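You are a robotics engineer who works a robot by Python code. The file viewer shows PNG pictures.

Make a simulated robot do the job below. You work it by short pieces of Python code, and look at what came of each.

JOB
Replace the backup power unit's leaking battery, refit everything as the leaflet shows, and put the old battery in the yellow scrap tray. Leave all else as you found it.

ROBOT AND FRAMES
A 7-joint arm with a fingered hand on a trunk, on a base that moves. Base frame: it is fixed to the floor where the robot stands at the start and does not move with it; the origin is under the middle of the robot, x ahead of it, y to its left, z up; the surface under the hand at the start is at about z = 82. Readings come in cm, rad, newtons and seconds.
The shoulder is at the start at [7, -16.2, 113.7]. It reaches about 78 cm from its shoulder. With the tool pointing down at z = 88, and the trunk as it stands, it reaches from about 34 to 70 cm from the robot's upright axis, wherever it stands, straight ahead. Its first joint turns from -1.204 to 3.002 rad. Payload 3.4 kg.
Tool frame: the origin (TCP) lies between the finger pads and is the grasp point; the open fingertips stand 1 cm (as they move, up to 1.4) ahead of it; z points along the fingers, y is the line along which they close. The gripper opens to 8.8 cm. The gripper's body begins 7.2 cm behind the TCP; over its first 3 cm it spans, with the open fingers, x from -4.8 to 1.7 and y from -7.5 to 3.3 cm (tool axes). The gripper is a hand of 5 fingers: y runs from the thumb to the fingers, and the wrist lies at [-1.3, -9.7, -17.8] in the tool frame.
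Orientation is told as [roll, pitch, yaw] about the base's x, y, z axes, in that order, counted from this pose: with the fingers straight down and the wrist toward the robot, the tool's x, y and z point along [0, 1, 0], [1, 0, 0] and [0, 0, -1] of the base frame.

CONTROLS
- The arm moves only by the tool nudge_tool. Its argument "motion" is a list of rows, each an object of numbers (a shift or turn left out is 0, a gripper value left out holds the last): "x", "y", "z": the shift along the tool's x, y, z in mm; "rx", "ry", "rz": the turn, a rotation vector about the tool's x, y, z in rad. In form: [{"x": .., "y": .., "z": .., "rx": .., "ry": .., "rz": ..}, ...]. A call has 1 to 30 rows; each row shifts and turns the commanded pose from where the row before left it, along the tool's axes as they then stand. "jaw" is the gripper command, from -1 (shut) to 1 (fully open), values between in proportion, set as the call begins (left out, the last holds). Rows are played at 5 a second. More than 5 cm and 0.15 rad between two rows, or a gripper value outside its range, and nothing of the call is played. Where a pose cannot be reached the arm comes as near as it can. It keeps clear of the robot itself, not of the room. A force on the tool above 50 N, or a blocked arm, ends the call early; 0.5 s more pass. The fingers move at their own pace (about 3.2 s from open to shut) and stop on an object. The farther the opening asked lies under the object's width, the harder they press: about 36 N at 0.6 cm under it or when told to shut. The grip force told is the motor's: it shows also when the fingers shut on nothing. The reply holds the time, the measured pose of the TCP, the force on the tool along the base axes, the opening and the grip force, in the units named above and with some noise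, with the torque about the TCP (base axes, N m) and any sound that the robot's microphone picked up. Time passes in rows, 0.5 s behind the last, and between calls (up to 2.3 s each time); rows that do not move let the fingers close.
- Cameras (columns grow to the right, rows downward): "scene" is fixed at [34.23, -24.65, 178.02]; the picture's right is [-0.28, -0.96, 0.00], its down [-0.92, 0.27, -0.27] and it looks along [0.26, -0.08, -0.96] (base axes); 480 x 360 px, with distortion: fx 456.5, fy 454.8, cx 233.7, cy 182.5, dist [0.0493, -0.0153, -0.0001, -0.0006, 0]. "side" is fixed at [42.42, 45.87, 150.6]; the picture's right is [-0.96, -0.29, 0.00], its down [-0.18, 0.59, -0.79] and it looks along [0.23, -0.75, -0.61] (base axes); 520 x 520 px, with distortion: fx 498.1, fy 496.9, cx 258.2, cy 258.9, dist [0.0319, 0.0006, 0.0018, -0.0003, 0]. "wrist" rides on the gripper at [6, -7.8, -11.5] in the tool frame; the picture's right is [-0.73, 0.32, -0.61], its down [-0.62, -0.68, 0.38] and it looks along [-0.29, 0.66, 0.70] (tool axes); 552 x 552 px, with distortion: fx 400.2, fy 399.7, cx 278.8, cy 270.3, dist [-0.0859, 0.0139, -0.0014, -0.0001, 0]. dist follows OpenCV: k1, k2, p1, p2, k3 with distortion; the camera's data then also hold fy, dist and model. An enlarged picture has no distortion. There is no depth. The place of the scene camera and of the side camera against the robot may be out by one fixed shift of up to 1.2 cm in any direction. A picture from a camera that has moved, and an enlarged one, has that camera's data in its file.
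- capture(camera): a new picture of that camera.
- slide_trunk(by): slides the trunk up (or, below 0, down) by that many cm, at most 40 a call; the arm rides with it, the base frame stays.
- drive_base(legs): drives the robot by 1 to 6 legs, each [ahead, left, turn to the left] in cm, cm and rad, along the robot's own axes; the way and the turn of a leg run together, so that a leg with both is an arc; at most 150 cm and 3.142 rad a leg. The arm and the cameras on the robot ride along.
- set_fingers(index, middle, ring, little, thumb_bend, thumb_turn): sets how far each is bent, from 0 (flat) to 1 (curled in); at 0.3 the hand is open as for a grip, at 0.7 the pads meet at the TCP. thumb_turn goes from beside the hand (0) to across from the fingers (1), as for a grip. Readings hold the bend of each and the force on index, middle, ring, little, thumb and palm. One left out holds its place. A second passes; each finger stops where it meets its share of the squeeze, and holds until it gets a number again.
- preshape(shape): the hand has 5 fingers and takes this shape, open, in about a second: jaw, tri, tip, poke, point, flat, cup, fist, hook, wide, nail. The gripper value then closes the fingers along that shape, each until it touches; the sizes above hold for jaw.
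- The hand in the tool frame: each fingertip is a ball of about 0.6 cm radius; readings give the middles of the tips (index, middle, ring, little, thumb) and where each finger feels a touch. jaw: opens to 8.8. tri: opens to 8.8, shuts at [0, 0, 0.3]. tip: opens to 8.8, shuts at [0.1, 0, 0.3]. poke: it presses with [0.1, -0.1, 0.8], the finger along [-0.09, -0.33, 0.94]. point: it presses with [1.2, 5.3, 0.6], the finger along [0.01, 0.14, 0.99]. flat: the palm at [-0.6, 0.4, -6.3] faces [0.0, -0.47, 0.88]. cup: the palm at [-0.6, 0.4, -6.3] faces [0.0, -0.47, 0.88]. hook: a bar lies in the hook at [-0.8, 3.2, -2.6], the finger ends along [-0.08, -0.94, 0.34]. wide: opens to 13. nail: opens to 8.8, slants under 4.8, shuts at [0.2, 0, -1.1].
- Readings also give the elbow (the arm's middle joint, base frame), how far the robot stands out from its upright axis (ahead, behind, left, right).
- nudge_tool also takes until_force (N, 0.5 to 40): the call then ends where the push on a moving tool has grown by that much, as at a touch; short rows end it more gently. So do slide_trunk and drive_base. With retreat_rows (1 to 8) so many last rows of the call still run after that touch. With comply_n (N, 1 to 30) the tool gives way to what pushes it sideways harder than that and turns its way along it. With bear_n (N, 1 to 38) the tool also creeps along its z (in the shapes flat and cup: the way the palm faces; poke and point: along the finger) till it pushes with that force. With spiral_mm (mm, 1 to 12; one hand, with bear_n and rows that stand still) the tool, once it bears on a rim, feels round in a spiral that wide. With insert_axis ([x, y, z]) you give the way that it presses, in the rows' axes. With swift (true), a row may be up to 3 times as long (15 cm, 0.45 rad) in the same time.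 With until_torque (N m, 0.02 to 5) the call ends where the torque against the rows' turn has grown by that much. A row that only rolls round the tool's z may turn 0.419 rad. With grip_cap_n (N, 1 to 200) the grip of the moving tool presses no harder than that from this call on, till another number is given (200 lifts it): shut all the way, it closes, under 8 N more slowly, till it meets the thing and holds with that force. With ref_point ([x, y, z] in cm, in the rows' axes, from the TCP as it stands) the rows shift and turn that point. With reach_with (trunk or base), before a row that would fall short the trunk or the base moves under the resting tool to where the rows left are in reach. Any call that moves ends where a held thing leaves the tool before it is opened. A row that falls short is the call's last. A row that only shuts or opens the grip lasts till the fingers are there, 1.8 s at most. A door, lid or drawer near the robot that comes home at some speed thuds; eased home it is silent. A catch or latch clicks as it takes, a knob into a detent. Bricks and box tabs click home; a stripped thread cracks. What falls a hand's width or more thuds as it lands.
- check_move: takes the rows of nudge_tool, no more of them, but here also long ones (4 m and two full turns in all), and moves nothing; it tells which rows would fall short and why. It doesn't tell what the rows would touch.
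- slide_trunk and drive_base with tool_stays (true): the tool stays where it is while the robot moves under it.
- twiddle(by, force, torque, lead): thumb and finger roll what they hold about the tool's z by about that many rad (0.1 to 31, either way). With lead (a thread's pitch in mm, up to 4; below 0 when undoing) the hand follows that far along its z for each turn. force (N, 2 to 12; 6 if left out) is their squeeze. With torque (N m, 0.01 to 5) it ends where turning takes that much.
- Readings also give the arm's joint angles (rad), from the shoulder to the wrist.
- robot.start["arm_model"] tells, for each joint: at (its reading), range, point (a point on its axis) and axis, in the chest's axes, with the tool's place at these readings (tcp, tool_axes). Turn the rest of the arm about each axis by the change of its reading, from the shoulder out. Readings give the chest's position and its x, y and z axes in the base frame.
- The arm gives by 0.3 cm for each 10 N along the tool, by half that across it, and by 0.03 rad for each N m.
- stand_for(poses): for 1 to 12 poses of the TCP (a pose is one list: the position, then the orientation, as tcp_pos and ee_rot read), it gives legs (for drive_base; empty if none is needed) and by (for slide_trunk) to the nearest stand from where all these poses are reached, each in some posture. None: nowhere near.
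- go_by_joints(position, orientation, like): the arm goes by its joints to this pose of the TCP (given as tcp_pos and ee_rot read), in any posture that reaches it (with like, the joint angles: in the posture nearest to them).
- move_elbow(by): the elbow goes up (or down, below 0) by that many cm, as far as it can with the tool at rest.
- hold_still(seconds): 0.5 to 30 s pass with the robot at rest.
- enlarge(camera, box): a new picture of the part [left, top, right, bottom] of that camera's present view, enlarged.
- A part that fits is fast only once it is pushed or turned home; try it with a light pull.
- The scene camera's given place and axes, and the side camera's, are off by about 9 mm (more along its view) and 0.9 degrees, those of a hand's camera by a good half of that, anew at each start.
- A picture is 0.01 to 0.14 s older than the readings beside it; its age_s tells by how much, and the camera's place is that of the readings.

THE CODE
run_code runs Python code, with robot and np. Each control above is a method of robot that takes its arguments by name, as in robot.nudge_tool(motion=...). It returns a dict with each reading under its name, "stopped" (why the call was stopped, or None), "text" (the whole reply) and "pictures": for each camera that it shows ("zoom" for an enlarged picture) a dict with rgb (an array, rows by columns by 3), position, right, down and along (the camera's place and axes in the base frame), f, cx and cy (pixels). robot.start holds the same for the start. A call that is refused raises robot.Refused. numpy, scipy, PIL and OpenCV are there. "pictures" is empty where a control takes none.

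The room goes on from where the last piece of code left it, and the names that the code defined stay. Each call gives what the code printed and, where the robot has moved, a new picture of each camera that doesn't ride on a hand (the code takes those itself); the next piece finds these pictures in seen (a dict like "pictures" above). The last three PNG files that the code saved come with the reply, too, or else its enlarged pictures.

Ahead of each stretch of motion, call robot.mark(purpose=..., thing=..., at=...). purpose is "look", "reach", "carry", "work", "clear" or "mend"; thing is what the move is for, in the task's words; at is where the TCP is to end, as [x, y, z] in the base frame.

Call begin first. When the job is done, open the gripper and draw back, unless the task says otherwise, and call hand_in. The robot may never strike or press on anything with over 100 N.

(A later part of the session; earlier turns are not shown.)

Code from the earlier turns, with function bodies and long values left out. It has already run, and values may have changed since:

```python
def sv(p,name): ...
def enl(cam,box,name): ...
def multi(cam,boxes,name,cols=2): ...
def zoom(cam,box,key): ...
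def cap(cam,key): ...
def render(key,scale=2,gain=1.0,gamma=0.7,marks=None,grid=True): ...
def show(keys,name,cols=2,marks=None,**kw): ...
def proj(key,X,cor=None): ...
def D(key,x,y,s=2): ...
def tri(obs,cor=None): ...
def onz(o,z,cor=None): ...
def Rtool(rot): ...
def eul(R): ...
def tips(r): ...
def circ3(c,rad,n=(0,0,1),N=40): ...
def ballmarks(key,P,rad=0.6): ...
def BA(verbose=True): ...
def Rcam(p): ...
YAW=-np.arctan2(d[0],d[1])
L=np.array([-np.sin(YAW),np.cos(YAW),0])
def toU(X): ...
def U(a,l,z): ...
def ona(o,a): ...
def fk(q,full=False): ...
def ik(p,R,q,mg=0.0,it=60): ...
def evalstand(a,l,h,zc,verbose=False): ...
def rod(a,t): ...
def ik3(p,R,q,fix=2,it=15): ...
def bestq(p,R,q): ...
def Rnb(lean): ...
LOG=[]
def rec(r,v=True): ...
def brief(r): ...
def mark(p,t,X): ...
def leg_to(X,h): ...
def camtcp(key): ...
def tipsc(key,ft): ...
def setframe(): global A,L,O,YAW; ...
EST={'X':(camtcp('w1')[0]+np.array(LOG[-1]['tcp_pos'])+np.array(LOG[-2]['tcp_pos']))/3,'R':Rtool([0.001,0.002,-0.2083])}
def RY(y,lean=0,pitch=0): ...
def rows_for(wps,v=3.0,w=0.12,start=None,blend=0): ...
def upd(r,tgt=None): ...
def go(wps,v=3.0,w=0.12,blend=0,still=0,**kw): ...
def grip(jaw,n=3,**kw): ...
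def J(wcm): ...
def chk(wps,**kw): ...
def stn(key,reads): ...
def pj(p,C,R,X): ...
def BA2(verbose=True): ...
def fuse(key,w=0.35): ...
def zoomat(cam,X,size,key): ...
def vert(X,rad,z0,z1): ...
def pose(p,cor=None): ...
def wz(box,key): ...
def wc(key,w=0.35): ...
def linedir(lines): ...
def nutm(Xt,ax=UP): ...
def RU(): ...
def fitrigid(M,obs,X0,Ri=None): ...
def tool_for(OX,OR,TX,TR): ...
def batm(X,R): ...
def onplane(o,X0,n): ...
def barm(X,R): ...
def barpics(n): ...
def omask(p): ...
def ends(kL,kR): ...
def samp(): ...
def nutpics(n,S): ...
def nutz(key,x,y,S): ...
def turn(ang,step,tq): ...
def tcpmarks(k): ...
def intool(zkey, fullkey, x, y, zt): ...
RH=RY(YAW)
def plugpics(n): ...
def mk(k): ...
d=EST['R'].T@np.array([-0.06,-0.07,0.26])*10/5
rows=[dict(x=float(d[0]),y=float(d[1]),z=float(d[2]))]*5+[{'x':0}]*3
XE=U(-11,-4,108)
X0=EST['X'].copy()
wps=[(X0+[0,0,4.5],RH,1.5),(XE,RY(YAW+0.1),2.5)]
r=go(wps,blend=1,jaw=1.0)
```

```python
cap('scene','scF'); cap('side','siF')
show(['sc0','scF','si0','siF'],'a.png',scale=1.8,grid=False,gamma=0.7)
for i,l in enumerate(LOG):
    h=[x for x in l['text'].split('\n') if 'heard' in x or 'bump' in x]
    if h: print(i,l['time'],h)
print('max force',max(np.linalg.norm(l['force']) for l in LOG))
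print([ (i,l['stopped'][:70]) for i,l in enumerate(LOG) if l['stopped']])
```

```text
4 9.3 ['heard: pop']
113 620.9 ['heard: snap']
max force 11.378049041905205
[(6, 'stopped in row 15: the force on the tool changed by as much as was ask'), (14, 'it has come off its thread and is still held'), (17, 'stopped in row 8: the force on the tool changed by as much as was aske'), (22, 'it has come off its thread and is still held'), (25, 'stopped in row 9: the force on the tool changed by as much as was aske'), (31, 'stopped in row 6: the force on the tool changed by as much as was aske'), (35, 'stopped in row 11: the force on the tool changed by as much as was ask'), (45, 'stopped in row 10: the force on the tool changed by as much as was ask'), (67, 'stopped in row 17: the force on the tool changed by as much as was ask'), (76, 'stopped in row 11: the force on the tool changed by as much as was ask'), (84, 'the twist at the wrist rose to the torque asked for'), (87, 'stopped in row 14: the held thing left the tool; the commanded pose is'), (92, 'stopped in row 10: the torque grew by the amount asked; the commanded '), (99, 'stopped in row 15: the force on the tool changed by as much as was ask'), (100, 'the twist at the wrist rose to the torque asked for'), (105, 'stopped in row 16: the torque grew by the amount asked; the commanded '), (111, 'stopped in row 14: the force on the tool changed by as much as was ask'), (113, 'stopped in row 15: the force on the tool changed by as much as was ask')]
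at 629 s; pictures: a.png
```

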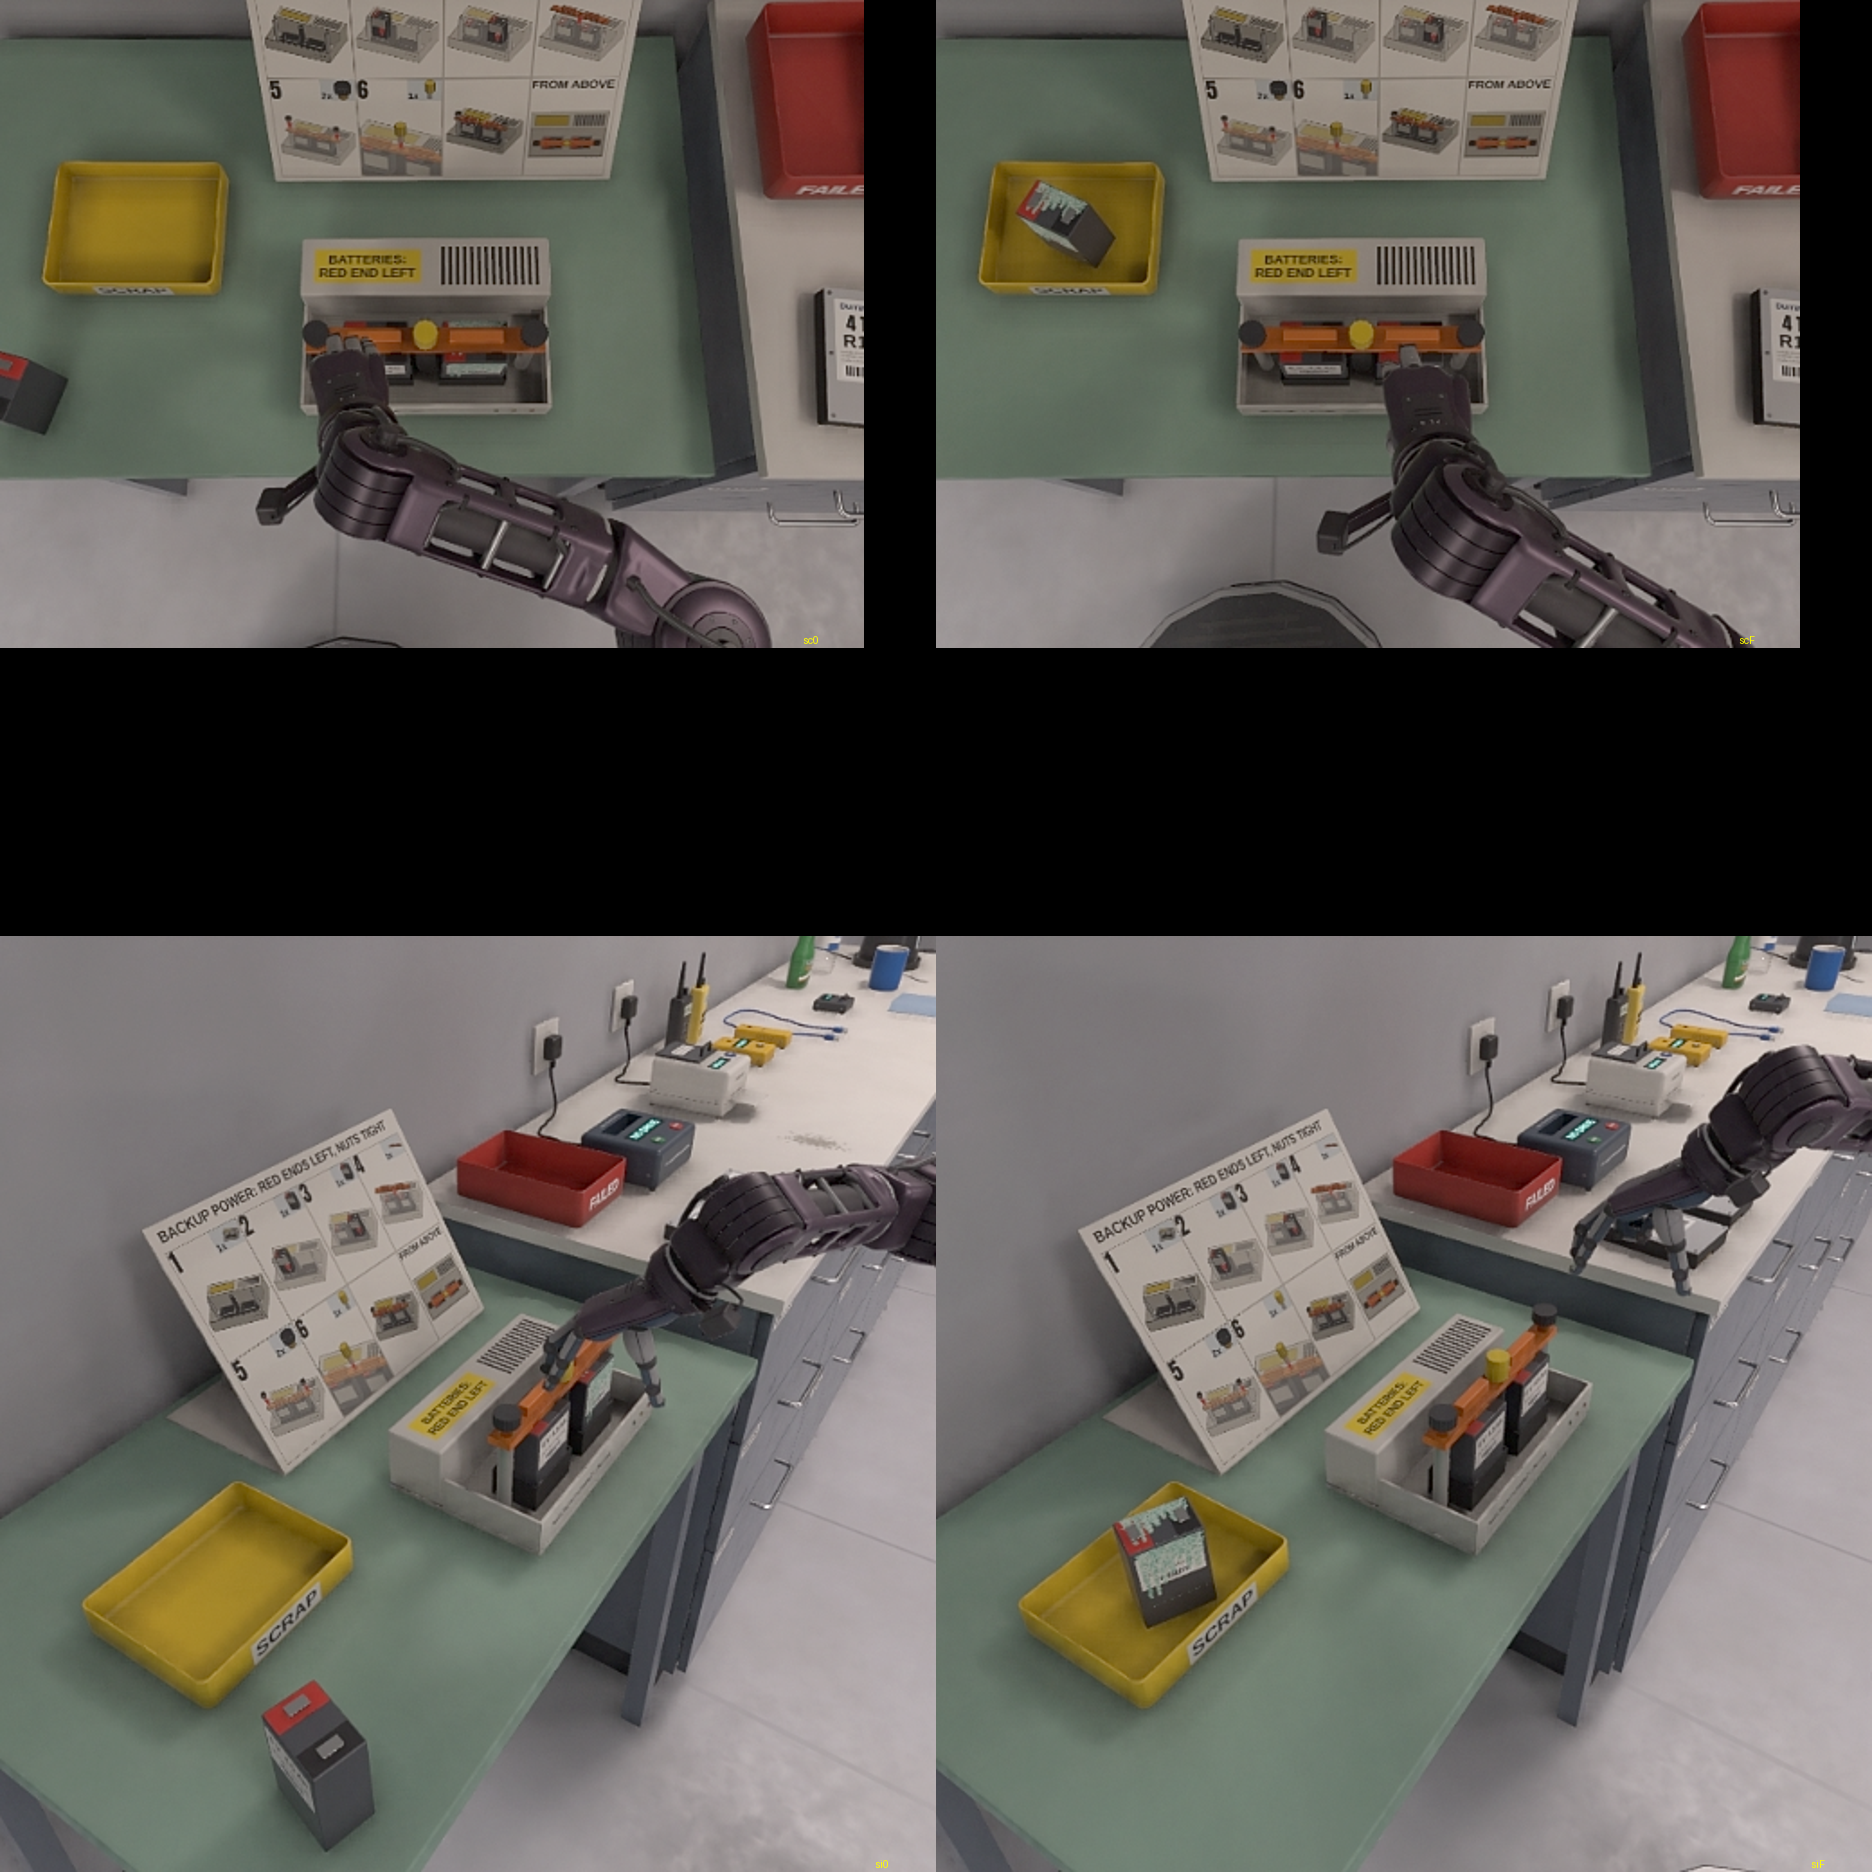

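Request:
hand_in()

```text
Handed in.
```

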